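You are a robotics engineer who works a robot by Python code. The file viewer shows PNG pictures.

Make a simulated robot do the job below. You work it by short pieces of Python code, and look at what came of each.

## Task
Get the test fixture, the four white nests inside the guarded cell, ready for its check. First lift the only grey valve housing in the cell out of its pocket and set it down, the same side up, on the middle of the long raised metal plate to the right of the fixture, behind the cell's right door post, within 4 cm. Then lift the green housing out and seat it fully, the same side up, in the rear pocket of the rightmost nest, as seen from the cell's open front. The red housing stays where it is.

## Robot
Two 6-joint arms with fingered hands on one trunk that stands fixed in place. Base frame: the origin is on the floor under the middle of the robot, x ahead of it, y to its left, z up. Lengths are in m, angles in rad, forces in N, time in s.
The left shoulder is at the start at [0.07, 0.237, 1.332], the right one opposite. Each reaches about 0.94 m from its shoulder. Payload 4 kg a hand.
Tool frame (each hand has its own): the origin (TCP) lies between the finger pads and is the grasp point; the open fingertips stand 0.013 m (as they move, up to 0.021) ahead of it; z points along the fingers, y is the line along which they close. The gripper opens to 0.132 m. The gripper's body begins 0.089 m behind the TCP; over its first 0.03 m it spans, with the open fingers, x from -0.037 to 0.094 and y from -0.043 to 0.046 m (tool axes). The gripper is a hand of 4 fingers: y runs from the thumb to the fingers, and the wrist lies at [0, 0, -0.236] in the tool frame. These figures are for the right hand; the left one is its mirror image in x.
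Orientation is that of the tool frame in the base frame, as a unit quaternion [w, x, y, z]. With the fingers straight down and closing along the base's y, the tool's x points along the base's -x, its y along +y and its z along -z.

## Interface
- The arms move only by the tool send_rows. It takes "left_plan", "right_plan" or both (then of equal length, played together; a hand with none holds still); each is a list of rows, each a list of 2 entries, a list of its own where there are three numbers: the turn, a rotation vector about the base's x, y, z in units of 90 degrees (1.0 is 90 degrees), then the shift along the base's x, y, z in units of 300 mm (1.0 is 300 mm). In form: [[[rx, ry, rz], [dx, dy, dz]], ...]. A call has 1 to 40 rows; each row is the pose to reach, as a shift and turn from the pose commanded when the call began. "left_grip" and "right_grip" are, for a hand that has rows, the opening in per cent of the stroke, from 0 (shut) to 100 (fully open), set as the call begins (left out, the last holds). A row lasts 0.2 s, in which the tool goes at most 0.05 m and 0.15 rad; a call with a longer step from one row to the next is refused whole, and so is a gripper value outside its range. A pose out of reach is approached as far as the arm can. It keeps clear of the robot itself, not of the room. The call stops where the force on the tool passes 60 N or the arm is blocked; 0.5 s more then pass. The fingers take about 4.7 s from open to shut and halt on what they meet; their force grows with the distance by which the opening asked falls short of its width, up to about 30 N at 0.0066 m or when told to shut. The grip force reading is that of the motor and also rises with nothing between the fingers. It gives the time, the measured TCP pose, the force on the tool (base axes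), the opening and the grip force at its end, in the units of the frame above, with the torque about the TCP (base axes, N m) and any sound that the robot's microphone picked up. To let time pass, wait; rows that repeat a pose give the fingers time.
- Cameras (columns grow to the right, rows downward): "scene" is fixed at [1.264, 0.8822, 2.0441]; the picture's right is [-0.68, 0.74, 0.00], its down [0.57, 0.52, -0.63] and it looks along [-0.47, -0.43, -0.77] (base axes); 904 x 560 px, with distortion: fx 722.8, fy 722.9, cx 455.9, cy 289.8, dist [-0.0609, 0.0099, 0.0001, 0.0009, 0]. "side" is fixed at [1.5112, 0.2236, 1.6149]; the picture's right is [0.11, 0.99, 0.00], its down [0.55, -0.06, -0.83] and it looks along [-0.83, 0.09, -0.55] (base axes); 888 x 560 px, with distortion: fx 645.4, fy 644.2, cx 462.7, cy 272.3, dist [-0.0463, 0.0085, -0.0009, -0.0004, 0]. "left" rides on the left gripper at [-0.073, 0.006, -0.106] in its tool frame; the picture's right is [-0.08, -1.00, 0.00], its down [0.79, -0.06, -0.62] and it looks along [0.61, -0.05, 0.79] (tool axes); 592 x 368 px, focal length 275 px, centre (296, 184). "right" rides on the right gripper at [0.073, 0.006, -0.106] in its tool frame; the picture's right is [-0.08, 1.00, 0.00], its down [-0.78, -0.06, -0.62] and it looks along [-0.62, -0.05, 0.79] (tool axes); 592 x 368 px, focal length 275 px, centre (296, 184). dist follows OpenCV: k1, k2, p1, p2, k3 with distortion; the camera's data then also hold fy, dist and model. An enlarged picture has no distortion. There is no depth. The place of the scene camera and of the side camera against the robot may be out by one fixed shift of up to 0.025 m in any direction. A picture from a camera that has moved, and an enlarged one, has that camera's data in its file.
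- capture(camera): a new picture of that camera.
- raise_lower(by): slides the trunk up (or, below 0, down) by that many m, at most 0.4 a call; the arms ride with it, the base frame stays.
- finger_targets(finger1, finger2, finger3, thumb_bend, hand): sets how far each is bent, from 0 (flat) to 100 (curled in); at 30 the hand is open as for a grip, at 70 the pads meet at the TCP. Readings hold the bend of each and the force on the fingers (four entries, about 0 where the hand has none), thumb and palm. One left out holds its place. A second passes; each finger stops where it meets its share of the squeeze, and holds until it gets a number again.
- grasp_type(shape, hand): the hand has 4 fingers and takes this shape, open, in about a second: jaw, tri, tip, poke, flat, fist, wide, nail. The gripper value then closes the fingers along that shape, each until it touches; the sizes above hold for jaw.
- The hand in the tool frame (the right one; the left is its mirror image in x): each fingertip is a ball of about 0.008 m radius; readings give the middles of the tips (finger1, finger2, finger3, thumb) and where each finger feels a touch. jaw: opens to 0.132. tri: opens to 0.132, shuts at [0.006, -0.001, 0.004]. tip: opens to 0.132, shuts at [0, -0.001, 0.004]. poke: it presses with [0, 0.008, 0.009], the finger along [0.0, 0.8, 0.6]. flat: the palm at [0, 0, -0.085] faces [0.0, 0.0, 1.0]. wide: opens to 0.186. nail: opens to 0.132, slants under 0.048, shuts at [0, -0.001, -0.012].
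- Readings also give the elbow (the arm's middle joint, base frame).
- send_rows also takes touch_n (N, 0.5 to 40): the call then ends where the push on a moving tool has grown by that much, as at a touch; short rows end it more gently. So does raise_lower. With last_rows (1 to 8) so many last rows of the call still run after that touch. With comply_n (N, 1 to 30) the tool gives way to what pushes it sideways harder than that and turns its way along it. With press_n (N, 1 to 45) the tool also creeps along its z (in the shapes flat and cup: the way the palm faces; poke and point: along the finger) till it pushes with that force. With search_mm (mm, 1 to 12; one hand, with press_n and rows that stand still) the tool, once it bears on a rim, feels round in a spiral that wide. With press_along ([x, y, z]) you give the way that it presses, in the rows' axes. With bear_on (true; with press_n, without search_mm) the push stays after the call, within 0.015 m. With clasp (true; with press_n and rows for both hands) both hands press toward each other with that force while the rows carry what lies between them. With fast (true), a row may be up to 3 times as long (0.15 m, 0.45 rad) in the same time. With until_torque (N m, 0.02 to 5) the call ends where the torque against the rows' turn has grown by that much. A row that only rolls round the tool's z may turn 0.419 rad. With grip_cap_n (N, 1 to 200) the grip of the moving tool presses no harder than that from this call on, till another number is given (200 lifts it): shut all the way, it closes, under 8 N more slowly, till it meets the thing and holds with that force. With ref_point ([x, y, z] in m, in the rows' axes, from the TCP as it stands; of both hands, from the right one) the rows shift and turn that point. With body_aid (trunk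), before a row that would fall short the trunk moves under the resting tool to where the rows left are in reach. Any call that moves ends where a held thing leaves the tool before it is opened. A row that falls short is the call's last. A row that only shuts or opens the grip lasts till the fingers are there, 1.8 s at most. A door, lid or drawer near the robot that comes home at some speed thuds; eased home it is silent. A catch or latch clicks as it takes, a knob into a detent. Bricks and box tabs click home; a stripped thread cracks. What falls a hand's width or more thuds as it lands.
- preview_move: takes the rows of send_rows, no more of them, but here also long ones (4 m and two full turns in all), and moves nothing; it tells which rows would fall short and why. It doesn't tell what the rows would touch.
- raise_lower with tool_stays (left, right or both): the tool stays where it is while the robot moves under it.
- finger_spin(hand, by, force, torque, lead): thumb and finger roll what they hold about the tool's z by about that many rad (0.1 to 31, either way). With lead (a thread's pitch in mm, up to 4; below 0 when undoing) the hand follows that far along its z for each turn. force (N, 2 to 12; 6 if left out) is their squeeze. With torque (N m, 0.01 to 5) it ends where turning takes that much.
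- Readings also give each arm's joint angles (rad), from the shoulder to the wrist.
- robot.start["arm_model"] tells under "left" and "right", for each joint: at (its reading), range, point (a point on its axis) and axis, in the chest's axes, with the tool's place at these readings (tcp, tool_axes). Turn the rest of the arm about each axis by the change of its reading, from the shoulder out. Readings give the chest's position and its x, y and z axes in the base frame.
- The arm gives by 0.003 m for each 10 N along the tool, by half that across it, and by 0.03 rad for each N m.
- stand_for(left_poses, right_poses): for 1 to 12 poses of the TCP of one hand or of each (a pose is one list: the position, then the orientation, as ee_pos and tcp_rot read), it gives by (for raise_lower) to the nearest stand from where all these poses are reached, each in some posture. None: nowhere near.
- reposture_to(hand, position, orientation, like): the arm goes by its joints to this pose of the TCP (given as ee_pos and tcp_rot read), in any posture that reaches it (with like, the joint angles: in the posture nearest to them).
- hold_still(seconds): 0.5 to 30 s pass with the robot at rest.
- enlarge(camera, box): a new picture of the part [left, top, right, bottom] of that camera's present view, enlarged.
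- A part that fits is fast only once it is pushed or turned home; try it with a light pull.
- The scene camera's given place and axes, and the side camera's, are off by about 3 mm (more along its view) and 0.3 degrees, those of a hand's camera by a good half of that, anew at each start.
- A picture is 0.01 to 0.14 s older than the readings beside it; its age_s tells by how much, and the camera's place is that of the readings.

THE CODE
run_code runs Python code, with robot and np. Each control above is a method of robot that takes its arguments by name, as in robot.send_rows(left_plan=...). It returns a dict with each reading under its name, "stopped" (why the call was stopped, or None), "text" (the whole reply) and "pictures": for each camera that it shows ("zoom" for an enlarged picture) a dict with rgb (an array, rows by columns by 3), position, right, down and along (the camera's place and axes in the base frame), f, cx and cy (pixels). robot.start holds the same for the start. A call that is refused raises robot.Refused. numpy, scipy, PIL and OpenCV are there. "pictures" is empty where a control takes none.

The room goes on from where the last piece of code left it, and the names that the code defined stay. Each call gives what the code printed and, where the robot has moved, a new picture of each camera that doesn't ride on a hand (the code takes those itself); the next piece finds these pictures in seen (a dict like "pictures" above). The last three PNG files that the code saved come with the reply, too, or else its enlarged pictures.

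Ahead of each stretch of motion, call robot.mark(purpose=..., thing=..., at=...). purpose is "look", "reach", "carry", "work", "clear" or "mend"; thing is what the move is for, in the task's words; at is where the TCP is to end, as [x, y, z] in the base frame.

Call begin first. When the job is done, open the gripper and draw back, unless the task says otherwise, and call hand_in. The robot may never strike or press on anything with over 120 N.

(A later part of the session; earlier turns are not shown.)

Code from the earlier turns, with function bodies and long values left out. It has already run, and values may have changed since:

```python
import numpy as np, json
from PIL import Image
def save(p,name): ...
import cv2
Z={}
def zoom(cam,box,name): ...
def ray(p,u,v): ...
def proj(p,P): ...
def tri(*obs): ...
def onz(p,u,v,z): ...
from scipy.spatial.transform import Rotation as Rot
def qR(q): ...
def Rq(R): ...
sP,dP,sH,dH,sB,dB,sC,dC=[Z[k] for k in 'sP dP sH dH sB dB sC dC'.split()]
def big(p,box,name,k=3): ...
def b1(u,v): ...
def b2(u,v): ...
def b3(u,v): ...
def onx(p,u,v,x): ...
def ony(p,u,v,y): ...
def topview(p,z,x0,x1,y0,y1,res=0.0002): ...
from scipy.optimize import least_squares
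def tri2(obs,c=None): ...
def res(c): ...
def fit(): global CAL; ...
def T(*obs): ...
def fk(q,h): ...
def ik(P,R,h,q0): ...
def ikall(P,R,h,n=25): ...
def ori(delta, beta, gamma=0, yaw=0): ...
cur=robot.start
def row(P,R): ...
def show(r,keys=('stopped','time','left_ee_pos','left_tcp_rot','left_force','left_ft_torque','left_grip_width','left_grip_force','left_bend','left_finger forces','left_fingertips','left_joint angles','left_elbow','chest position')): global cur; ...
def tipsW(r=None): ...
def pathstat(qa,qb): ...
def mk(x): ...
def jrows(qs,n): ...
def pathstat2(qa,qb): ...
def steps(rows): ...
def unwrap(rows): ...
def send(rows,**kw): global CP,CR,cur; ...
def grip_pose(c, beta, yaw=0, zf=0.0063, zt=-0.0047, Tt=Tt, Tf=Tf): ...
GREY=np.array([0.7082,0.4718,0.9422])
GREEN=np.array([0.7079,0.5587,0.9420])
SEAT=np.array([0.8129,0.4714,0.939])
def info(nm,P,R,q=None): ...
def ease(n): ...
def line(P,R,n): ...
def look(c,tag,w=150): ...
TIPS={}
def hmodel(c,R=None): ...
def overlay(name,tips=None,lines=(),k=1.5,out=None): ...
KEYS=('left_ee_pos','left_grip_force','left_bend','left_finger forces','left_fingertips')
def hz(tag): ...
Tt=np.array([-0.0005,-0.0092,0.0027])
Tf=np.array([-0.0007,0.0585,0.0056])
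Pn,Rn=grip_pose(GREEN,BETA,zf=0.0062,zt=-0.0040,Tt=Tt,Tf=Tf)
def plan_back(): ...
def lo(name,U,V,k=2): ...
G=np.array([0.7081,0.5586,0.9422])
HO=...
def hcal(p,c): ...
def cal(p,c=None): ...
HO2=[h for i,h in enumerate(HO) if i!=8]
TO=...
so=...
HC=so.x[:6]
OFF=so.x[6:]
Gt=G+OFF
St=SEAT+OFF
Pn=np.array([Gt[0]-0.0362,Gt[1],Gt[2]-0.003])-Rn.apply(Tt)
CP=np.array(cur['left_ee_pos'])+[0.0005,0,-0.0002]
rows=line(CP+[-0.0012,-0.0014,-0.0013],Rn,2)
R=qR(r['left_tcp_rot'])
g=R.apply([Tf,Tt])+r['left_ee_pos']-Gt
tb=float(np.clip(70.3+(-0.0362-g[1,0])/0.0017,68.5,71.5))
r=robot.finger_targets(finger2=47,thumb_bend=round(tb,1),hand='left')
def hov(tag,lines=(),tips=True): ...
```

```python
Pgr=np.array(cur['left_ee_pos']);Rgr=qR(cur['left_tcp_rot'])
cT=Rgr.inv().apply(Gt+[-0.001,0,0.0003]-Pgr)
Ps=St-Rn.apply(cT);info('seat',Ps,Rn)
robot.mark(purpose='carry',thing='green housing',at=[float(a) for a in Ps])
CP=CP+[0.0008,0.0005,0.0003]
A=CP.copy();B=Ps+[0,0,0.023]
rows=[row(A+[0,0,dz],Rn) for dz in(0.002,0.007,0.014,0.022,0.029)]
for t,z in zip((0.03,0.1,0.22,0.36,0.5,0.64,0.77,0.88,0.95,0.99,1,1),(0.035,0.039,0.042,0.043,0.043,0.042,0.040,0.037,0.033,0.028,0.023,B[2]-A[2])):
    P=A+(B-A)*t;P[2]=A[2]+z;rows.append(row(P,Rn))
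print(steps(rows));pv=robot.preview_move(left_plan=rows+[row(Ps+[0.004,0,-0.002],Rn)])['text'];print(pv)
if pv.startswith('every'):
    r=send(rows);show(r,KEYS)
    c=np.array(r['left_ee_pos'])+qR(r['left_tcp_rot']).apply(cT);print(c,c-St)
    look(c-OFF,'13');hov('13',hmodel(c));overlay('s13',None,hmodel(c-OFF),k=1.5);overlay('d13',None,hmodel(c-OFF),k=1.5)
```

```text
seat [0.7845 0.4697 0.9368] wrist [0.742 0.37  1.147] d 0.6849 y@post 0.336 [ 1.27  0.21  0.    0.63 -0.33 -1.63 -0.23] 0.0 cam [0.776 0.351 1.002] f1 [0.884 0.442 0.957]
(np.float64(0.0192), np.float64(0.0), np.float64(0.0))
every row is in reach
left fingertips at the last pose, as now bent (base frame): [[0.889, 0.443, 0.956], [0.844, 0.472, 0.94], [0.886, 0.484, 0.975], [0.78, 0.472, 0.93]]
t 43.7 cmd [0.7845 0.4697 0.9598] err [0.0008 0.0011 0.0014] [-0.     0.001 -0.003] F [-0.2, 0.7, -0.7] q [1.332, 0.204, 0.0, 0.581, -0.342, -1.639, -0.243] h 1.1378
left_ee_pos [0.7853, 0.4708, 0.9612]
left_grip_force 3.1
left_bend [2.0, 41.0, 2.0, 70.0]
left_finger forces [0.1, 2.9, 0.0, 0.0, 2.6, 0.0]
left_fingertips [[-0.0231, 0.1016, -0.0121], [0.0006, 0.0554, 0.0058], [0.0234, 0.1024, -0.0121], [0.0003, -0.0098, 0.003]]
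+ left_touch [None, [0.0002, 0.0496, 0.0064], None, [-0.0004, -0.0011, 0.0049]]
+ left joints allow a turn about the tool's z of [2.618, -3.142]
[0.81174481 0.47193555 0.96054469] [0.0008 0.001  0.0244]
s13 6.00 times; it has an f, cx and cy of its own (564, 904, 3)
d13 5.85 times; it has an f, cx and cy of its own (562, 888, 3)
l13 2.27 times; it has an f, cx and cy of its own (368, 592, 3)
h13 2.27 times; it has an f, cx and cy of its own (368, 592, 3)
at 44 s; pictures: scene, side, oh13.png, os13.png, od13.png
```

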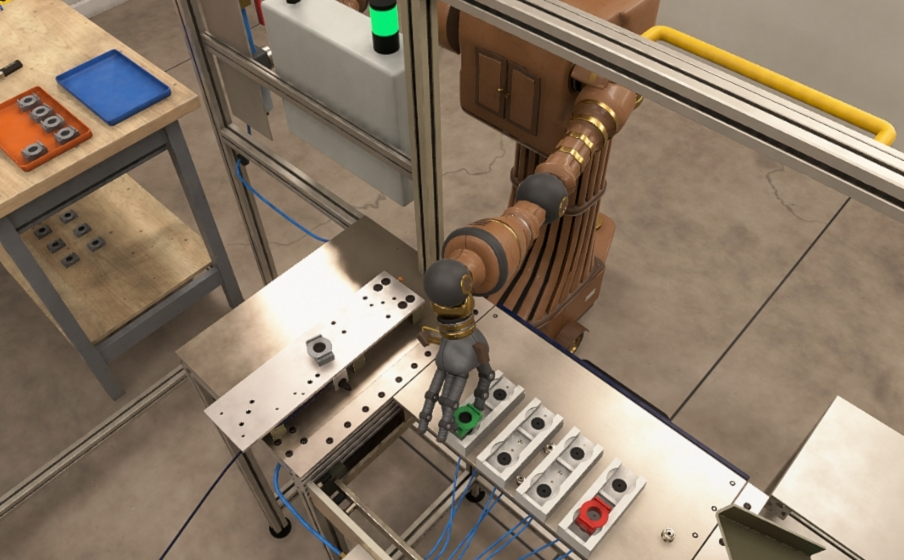

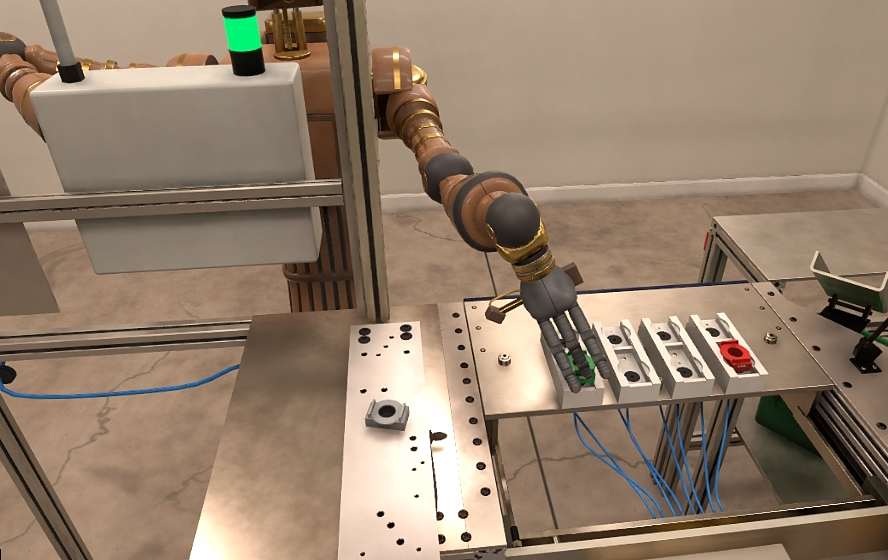

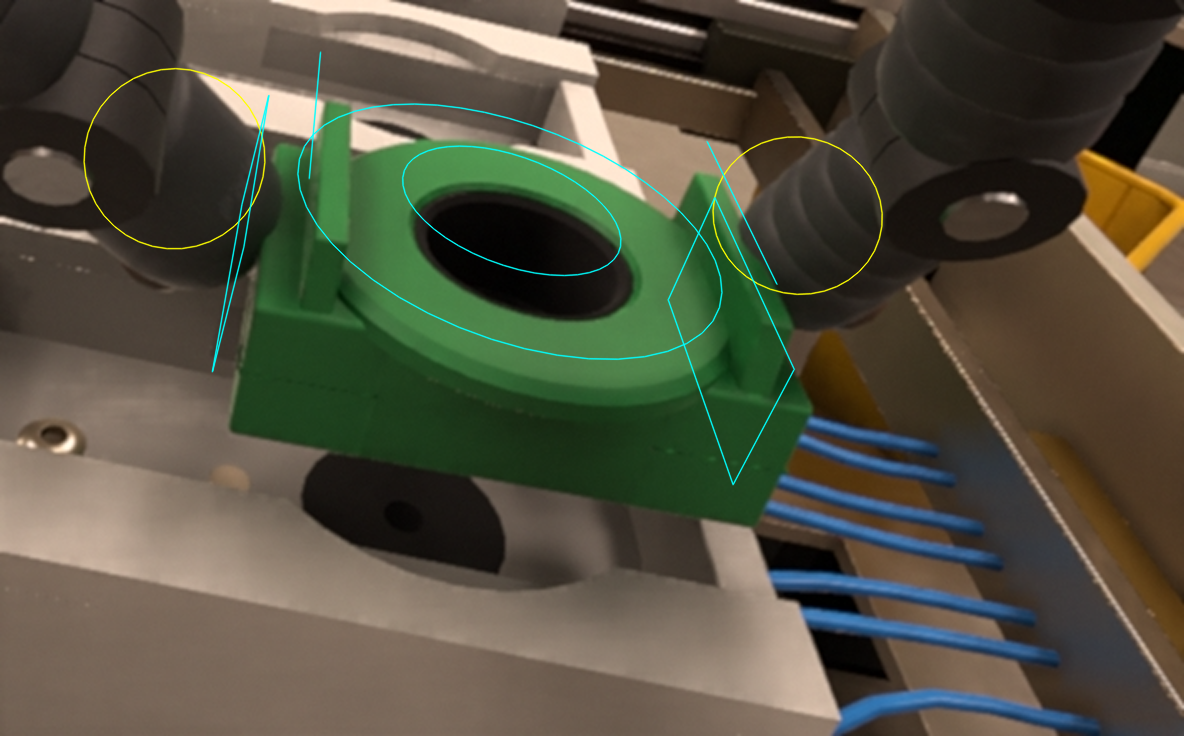

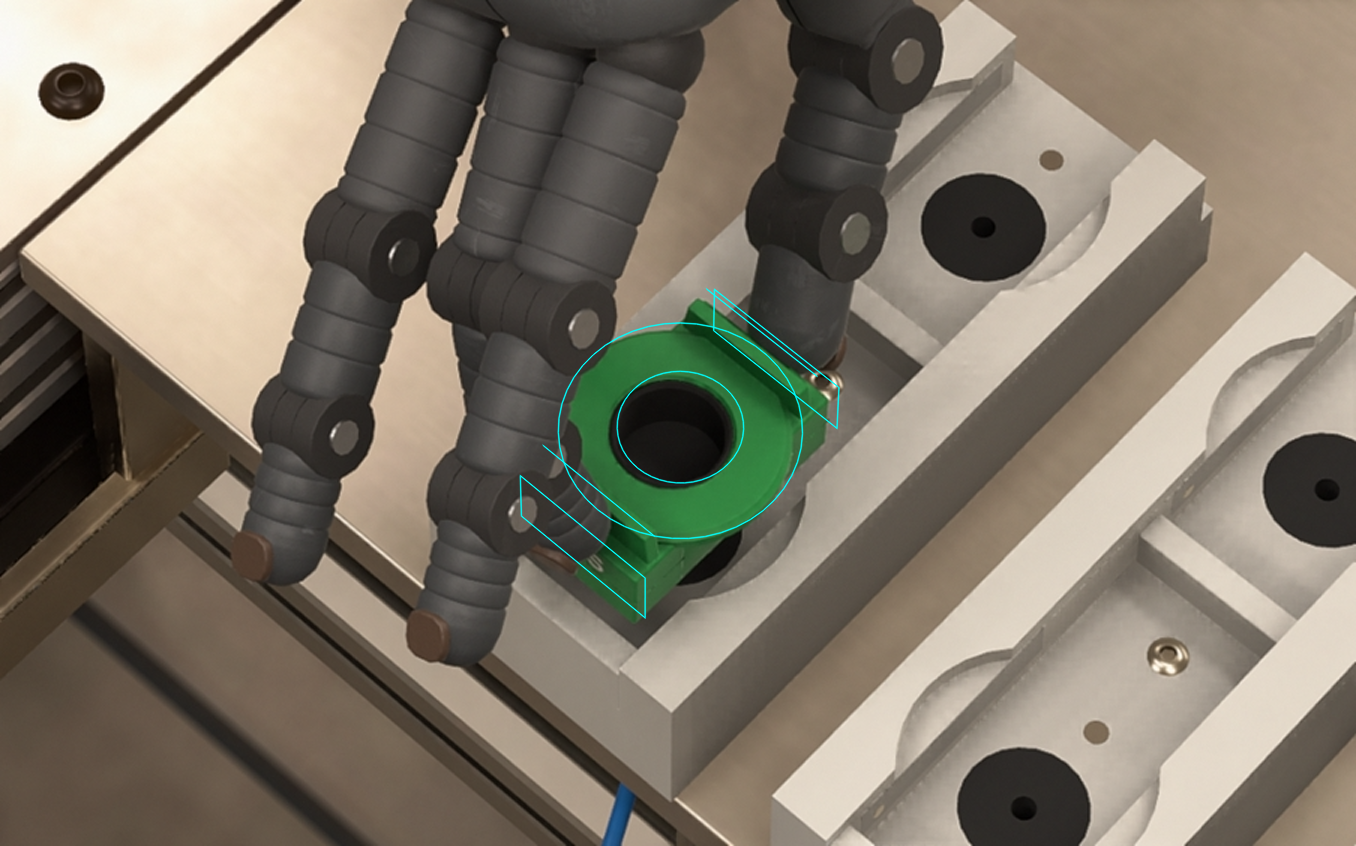

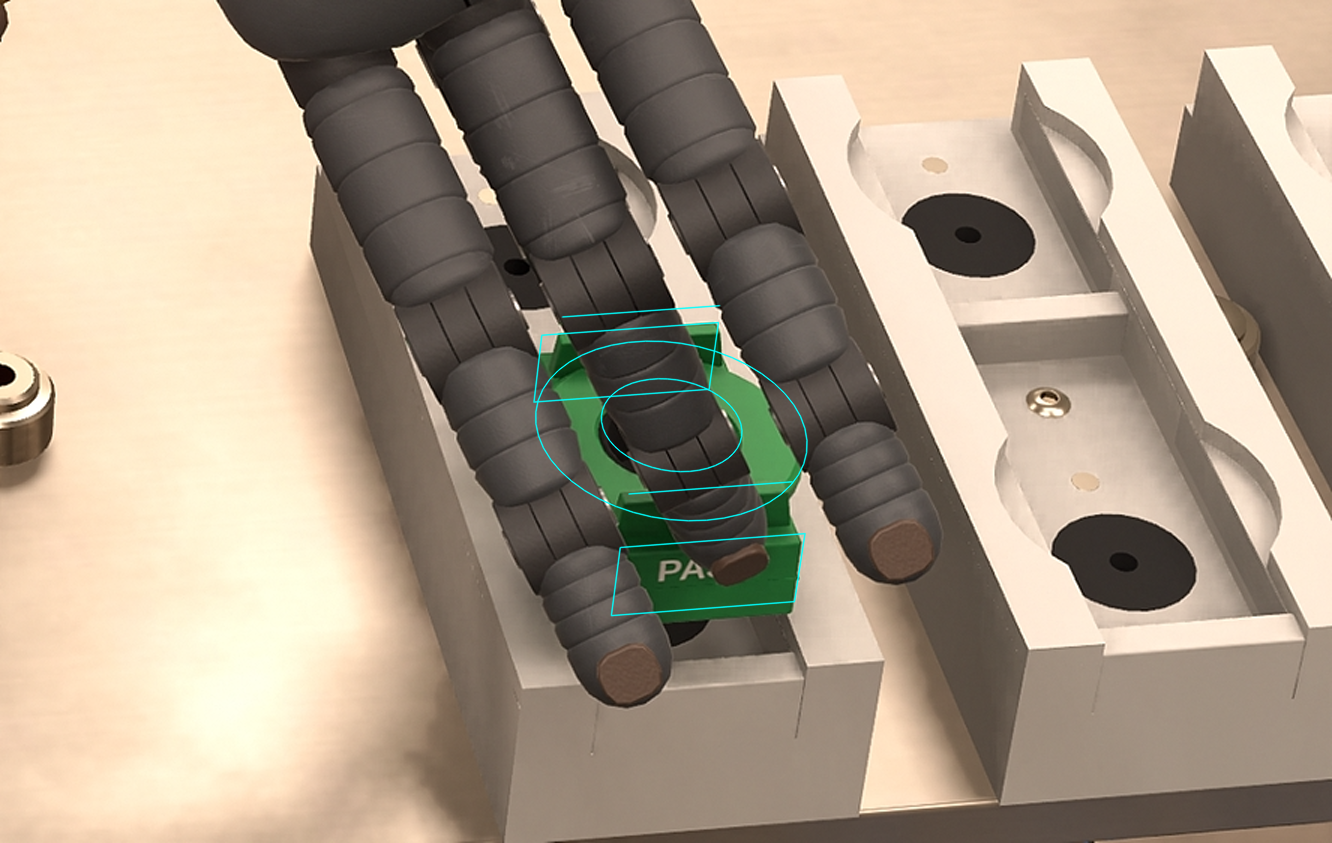

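```python
print(Z['L13']['position'],Z['h13']['position'])
look(c-OFF,'14');hz('14');print(Z['h14']['position'],Z['h12']['position'],Pgr)
print('TCP from camera',Pgr+Z['h14']['position']-Z['h12']['position'])
Image.fromarray(cv2.resize(Z['h14']['rgb'][::-1,::-1],None,fx=2,fy=2,interpolation=cv2.INTER_CUBIC)).save('a.png')
big(Z['s14'],(320,170,590,430),'b.png',4);big(Z['d14'],(330,190,600,450),'c.png',4)
```

```text
[0.7788 0.3568 1.0235] [0.7788 0.3568 1.0235]
s14 6.00 times; it has an f, cx and cy of its own (564, 904, 3)
d14 5.85 times; it has an f, cx and cy of its own (562, 888, 3)
l14 2.27 times; it has an f, cx and cy of its own (368, 592, 3)
h14 2.27 times; it has an f, cx and cy of its own (368, 592, 3)
[0.7788 0.3568 1.0235] [0.6695 0.4453 1.0065] [0.6787 0.557  0.9403]
TCP from camera [0.788  0.4685 0.9573]
at 44 s; pictures: a.png, b.png, c.png
```

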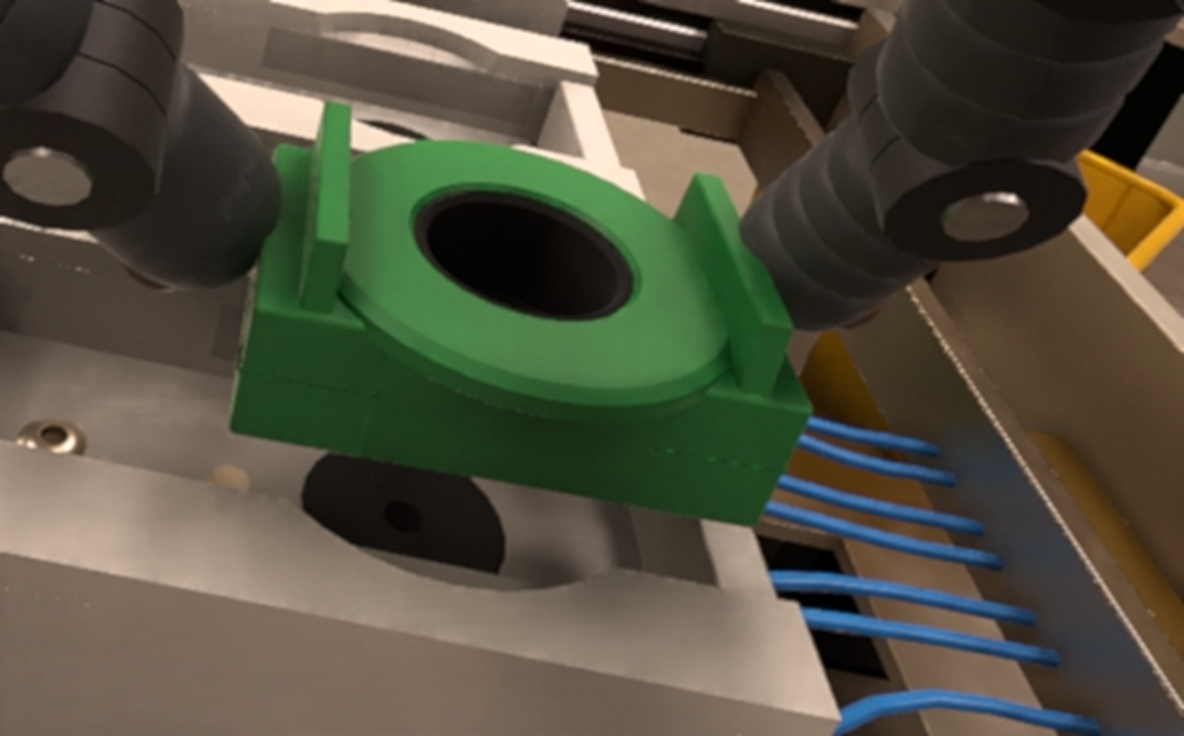

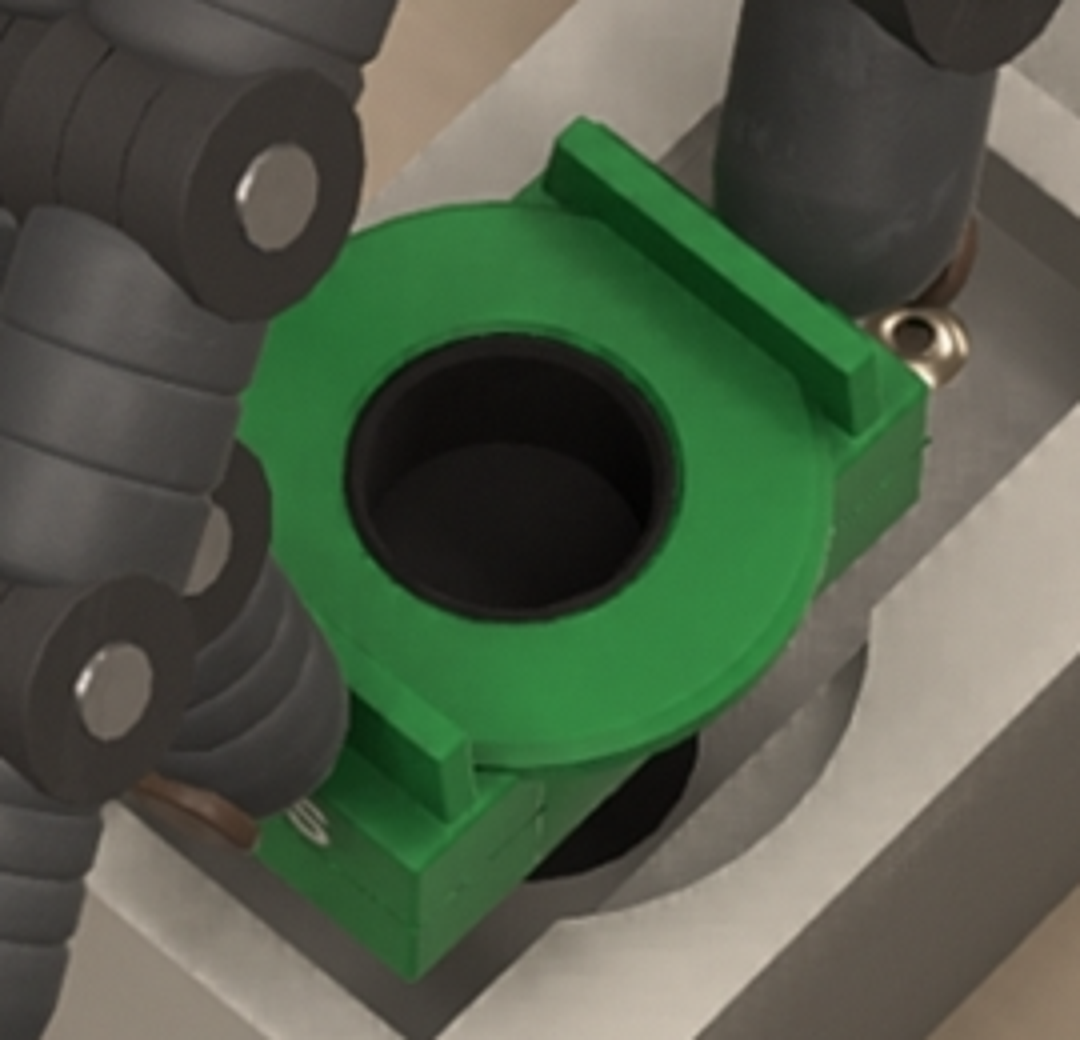

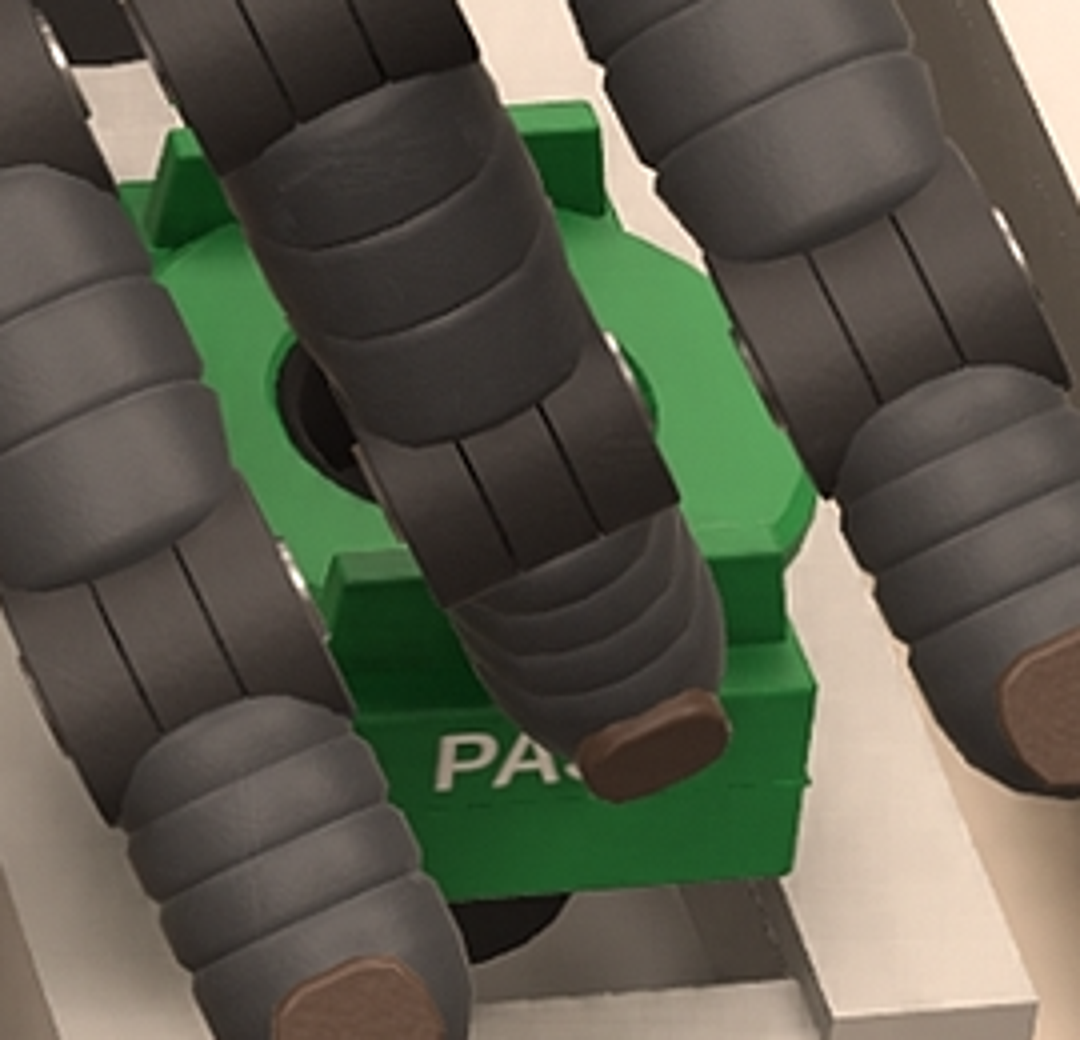

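```python
def bb(name,x0,y0,U,V,k=4): return (Z[name],x0+(U+0.5)/k-0.5,y0+(V+0.5)/k-0.5)
N={k:T((sB,*a),(dB,*b))[0] for k,(a,b) in {'rr':((85,216),(202,335)),'rl':((245,346),(446,317)),'ri':((119,244),(253,333)),'li':((211,318),(393,321)),'recRf':((243,123),(204,189)),'recRr':((165,196),(234,277)),'recLf':((333,197),(338,178)),'pad':((248.5,225),(282,275)),'dot':((296,177.5),(262,219)),'n2rl':((481,544),(785,290)),'n2rr':((311,402),(546,308))}.items()}
print(N)
M={'rfR':[-0.0226,-0.0139,0.006],'rfL':[-0.0226,0.0139,0.006],'rrR':[0.0226,-0.0139,0.006],'rrL':[0.0226,0.0139,0.006],'bfR':[-0.027,-0.0157,-0.0017],'bfL':[-0.027,0.0157,-0.0017],'brR':[0.027,-0.0157,-0.0017],'brL':[0.027,0.0157,-0.0017],'ufR':[-0.027,-0.0157,-0.017],'urR':[0.027,-0.0157,-0.017],'urL':[0.027,0.0157,-0.017],'ufL':[-0.027,0.0157,-0.017],'c':[0,0,0]}
fo=[(k,bb('s14',320,170,*v)) for k,v in {'rfR':(583,116),'rfL':(876,345),'rrL':(440,763),'brL':(413,869),'bfL':(926,385),'urL':(414,980),'c':(513,476)}.items()]+[(k,bb('d14',330,190,*v)) for k,v in {'rfR':(170,130),'rfL':(588,100),'rrR':(346,585),'rrL':(783,552),'brL':(816,685),'urL':(793,873)}.items()]
ho=[(k,lo('h14',*v)) for k,v in {'rfR':(318,238),'rfL':(327,101),'rrR':(792,326),'rrL':(719,178),'bfR':(253,308),'brR':(811,410),'ufR':(230,431),'urR':(754,526),'bfL':(277,145)}.items()]
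no=[(N[k],lo('h14',*v)) for k,v in {'pad':(403,516),'dot':(231,478),'rr':(840,719),'ri':(797,602),'recRf':(293,502),'recRr':(622,569),'n2rr':(634,170)}.items() if k!='n2rr']
def fitpose(fo,ho,no):
    def f(x):
        R=Rot.from_rotvec(x[3:6]);out=[(proj(cal(p),R.apply(M[k])+x[:3])[0]-[u,v]) for k,(p,u,v) in fo]
        out+=[(proj(hcal(p,HC+x[6:]),R.apply(M[k])+x[:3]+OFF)[0]-[u,v])/1.5 for k,(p,u,v) in ho]
        out+=[(proj(hcal(p,HC+x[6:]),X+OFF)[0]-[u,v])/1.5 for X,(p,u,v) in no]
        return np.concatenate(out+[x[6:9]/0.002,x[9:]/0.005])
    so=least_squares(f,np.r_[SEAT+[0,0,0.01],np.zeros(9)],x_scale=0.003)
    print('centre',so.x[:3].round(4),'rel seat',(so.x[:3]-SEAT).round(4),'deg',np.degrees(so.x[3:6]).round(1),'cam',so.x[6:].round(4),'rms',np.sqrt((so.fun**2).mean()).round(2));return so.x
fitpose(fo,[],[]);fitpose([],ho,no);X=fitpose(fo,ho,no)
```

```text
{'rr': array([0.8487, 0.4405, 0.9386]), 'rl': array([0.8484, 0.502 , 0.9385]), 'ri': array([0.8484, 0.4535, 0.9377]), 'li': array([0.8481, 0.4888, 0.938 ]), 'recRf': array([0.7958, 0.4536, 0.9383]), 'recRr': array([0.8288, 0.4532, 0.9385]), 'recLf': array([0.7963, 0.489 , 0.9389]), 'pad': array([0.8129, 0.4714, 0.9225]), 'dot': array([0.7922, 0.4714, 0.923 ]), 'n2rl': array([0.8489, 0.589 , 0.9389]), 'n2rr': array([0.849 , 0.5273, 0.9394])}
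centre [0.8152 0.4716 0.9617] rel seat [0.0023 0.0002 0.0227] deg [ 0.4 -2.2 -0.2] cam [0. 0. 0. 0. 0. 0.] rms 0.62
centre [0.8151 0.4728 0.9603] rel seat [0.0022 0.0014 0.0213] deg [ 0.1 -2.2 -0.4] cam [ 0.0014  0.0018  0.002  -0.0024 -0.007   0.0057] rms 1.07
centre [0.815  0.4716 0.9614] rel seat [0.0021 0.0002 0.0224] deg [ 0.5 -2.  -0.3] cam [ 0.0011  0.0018  0.001  -0.0056 -0.0058  0.0081] rms 1.04
at 44 s; pictures: none, as the robot has not moved
```

```python
A=CP.copy()
rows=[row(A+[-0.0024*a,-0.0003*a,-z],Rn) for a,z in((0.5,0.001),(1,0.003),(1,0.006),(1,0.010),(1,0.0135),(1,0.0155),(1,0.016),(1,0.016))]
r=send(rows,touch_n=3);show(r,KEYS)
def pics(tag):
    look(c-OFF,tag);hz(tag);print('TCP from camera',Pgr+Z['h'+tag]['position']-Z['h12']['position'])
    Image.fromarray(cv2.resize(Z['h'+tag]['rgb'][::-1,::-1],None,fx=2,fy=2,interpolation=cv2.INTER_CUBIC)).save('a.png')
    big(Z['s'+tag],(320,210,590,470),'b.png',4);big(Z['d'+tag],(320,240,590,500),'c.png',4)
pics('15')
```

```text
t 45.7 cmd [0.7821 0.4694 0.9438] err [0.0007 0.0008 0.0009] [-0.004  0.003 -0.002] F [0.0, 0.0, -0.1] q [1.279, 0.208, 0.0, 0.639, -0.33, -1.644, -0.241] h 1.1378
left_ee_pos [0.7828, 0.4702, 0.9447]
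left_grip_force 3.2
left_bend [2.0, 41.0, 2.0, 70.0]
left_finger forces [0.0, 2.9, 0.0, 0.0, 2.8, 0.0]
left_fingertips [[-0.0231, 0.1016, -0.0121], [0.0006, 0.0554, 0.0058], [0.0234, 0.1024, -0.0121], [0.0003, -0.0098, 0.003]]
+ left_touch [None, [0.0005, 0.0499, 0.0064], None, [0.0001, -0.0005, 0.0051]]
+ left joints allow a turn about the tool's z of [2.618, -3.142]
s15 6.00 times; it has an f, cx and cy of its own (564, 904, 3)
d15 5.85 times; it has an f, cx and cy of its own (562, 888, 3)
l15 2.27 times; it has an f, cx and cy of its own (368, 592, 3)
h15 2.27 times; it has an f, cx and cy of its own (368, 592, 3)
TCP from camera [0.7846 0.4707 0.9439]
at 46 s; pictures: scene, side, a.png, b.png, c.png
```

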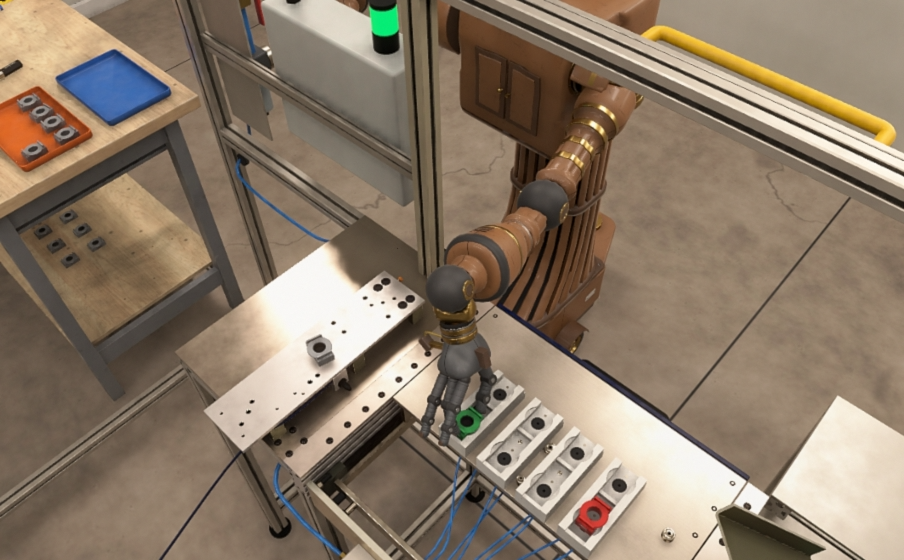

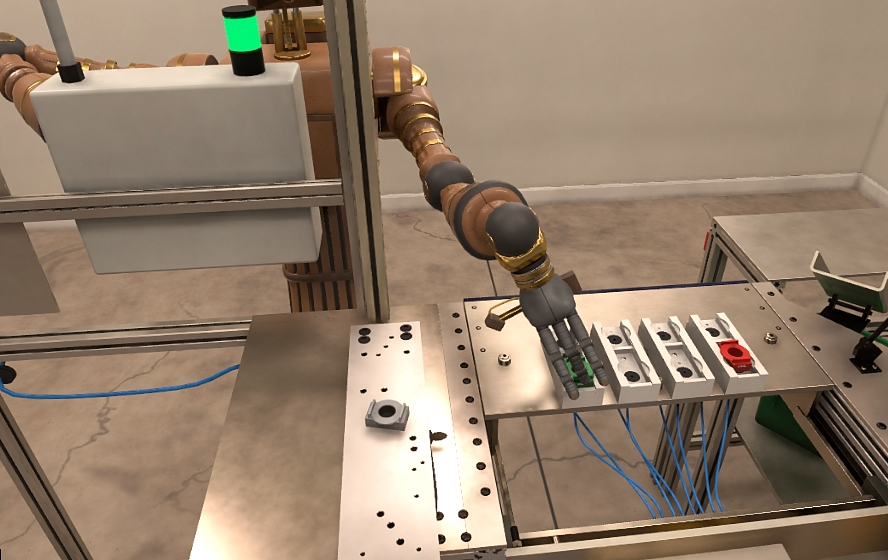

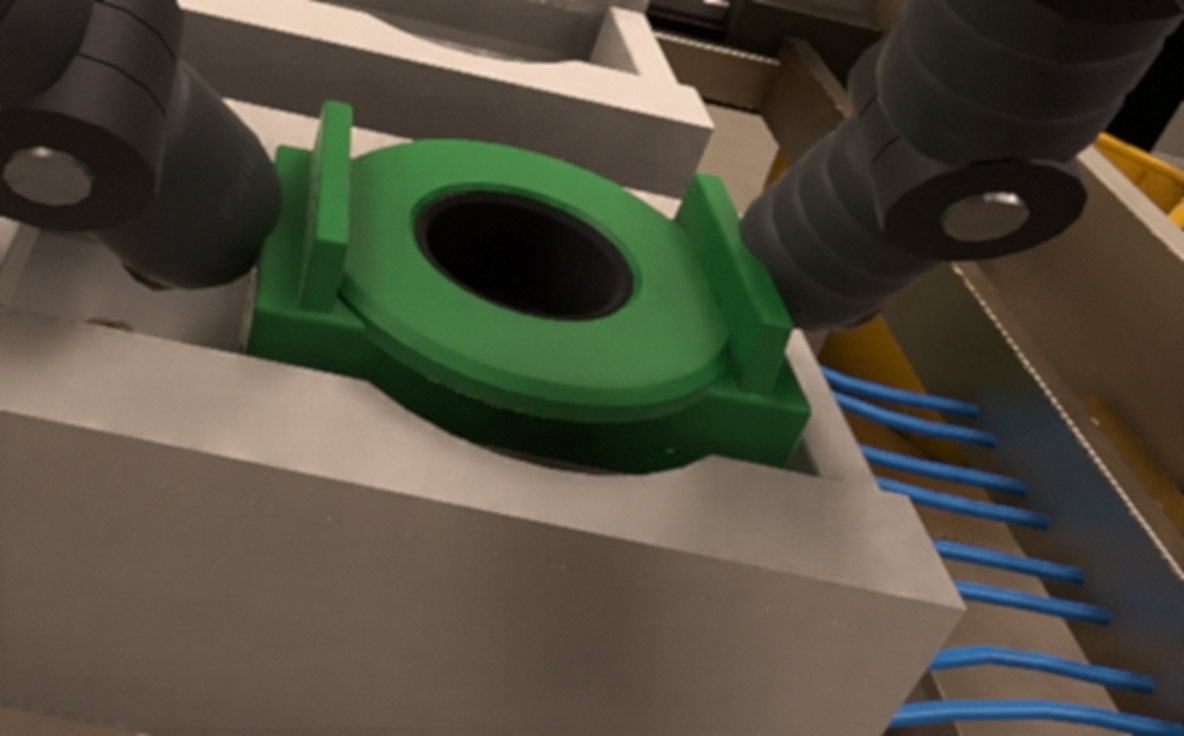

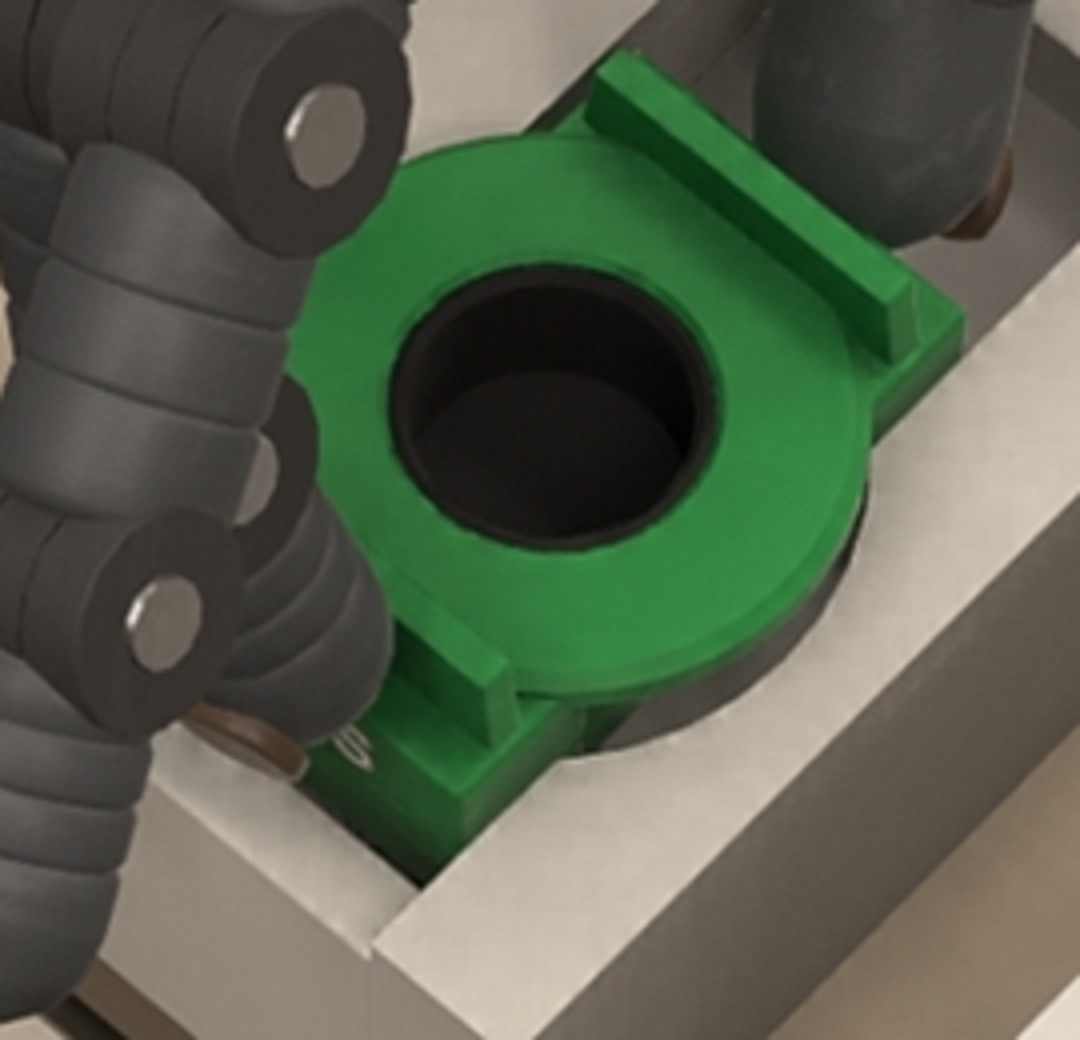

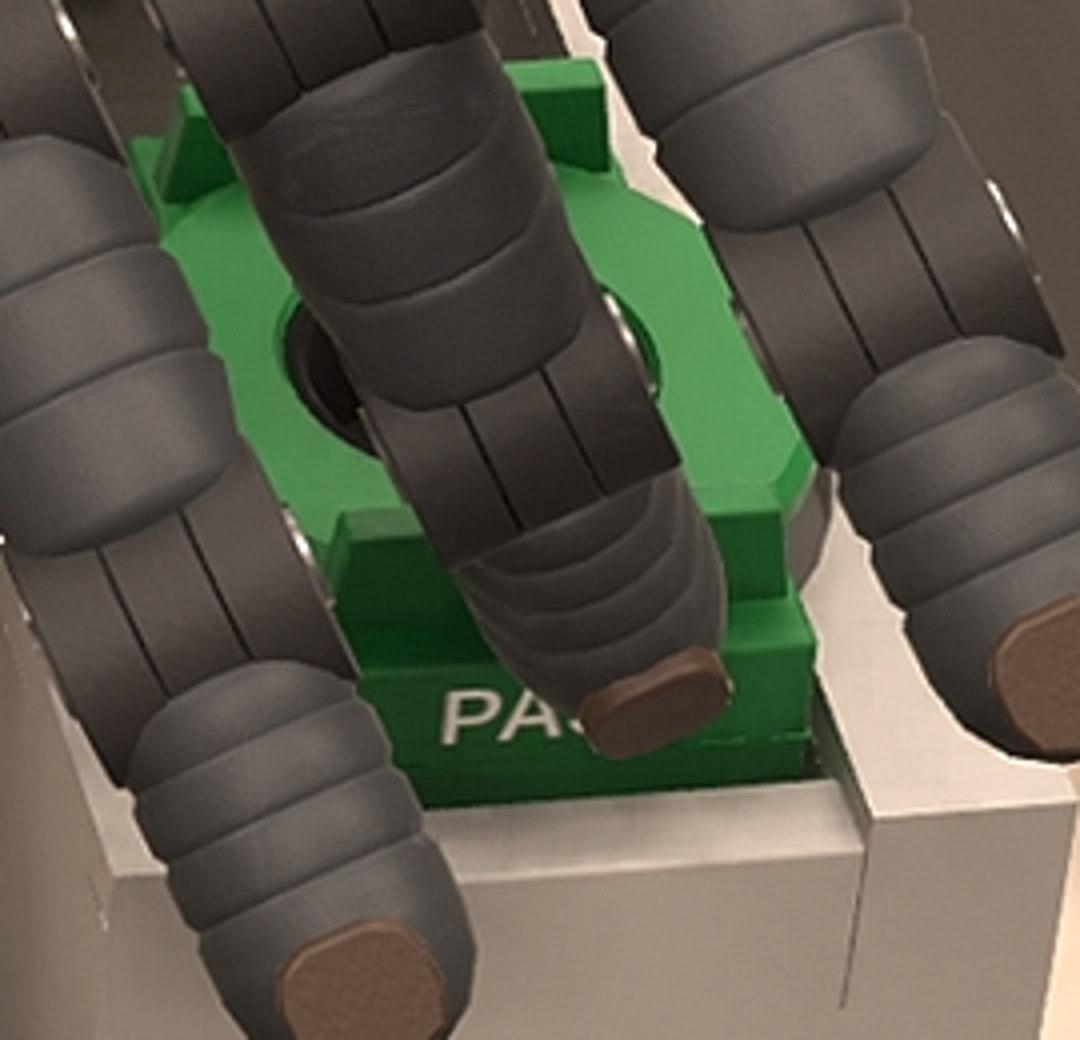

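```python
fo=[(k,bb('s15',320,210,*v)) for k,v in {'rfR':(624,47),'rfL':(915,277),'rrL':(484,692),'brL':(456,797),'bfL':(963,317),'c':(554,406)}.items()]+[(k,bb('d15',320,240,*v)) for k,v in {'rfR':(179,86),'rfL':(595,57),'rrR':(351,541),'rrL':(783,509),'brL':(817,641)}.items()]
ho=[(k,(Z['h15'],u,v)) for k,(p,u,v) in ho]
no=[(N[k],lo('h15',*v)) for k,v in {'rr':(965,608),'ri':(908,495),'recRf':(367,380),'recRr':(713,455),'n2rr':(714,128)}.items()]
fitpose(fo,[],[]);X=fitpose(fo,ho,no)
e=np.array([0.8126,0.4712,0.9392])-X[:3];print(e)
if abs(e[0])<0.0015 and abs(e[1])<0.0015:
    A=CP.copy()
    rows=[row(A+[e[0]*a*0.7,e[1]*a*0.7,(e[2]-0.0005)*z],Rn) for a,z in((0.7,0.2),(1,0.4),(1,0.6),(1,0.75),(1,0.88),(1,1),(1,1),(1,1))]
    r=send(rows,touch_n=3);show(r,KEYS);pics('16')
```

```text
centre [0.8114 0.4721 0.9448] rel seat [-0.0015  0.0007  0.0058] deg [ 0.  -2.3 -0.3] cam [0. 0. 0. 0. 0. 0.] rms 0.57
centre [0.8111 0.4722 0.9445] rel seat [-0.0018  0.0008  0.0055] deg [ 0.2 -2.2 -0.3] cam [ 0.0023 -0.0016  0.0009 -0.0054 -0.0039  0.0043] rms 0.84
[ 0.00147731 -0.00096385 -0.00527575]
t 47.5 cmd [0.7831 0.4687 0.938 ] err [0.0017 0.0009 0.001 ] [ 0.002 -0.    -0.   ] F [-0.5, 0.3, 1.8] q [1.276, 0.206, 0.0, 0.628, -0.332, -1.632, -0.234] h 1.1379
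left_ee_pos [0.7848, 0.4696, 0.939]
left_grip_force 3.7
left_bend [2.0, 41.0, 2.0, 71.0]
left_finger forces [0.1, 3.6, 0.0, 0.1, 3.0, 0.0]
left_fingertips [[-0.0231, 0.1016, -0.0121], [0.0003, 0.056, 0.0068], [0.0234, 0.1024, -0.0121], [-0.0001, -0.0077, 0.0032]]
+ left_mean force [0.36, -0.01, 1.31]
+ left_touch [None, [-0.0007, 0.0495, 0.0058], None, [-0.0001, -0.0006, 0.0042]]
+ right_mean force [0.35, 0.37, -0.13]
+ left joints allow a turn about the tool's z of [2.618, -3.142]
s16 6.00 times; it has an f, cx and cy of its own (564, 904, 3)
d16 5.85 times; it has an f, cx and cy of its own (562, 888, 3)
l16 2.27 times; it has an f, cx and cy of its own (368, 592, 3)
h16 2.27 times; it has an f, cx and cy of its own (368, 592, 3)
TCP from camera [0.7839 0.4684 0.9382]
at 48 s; pictures: scene, side, a.png, b.png, c.png
```

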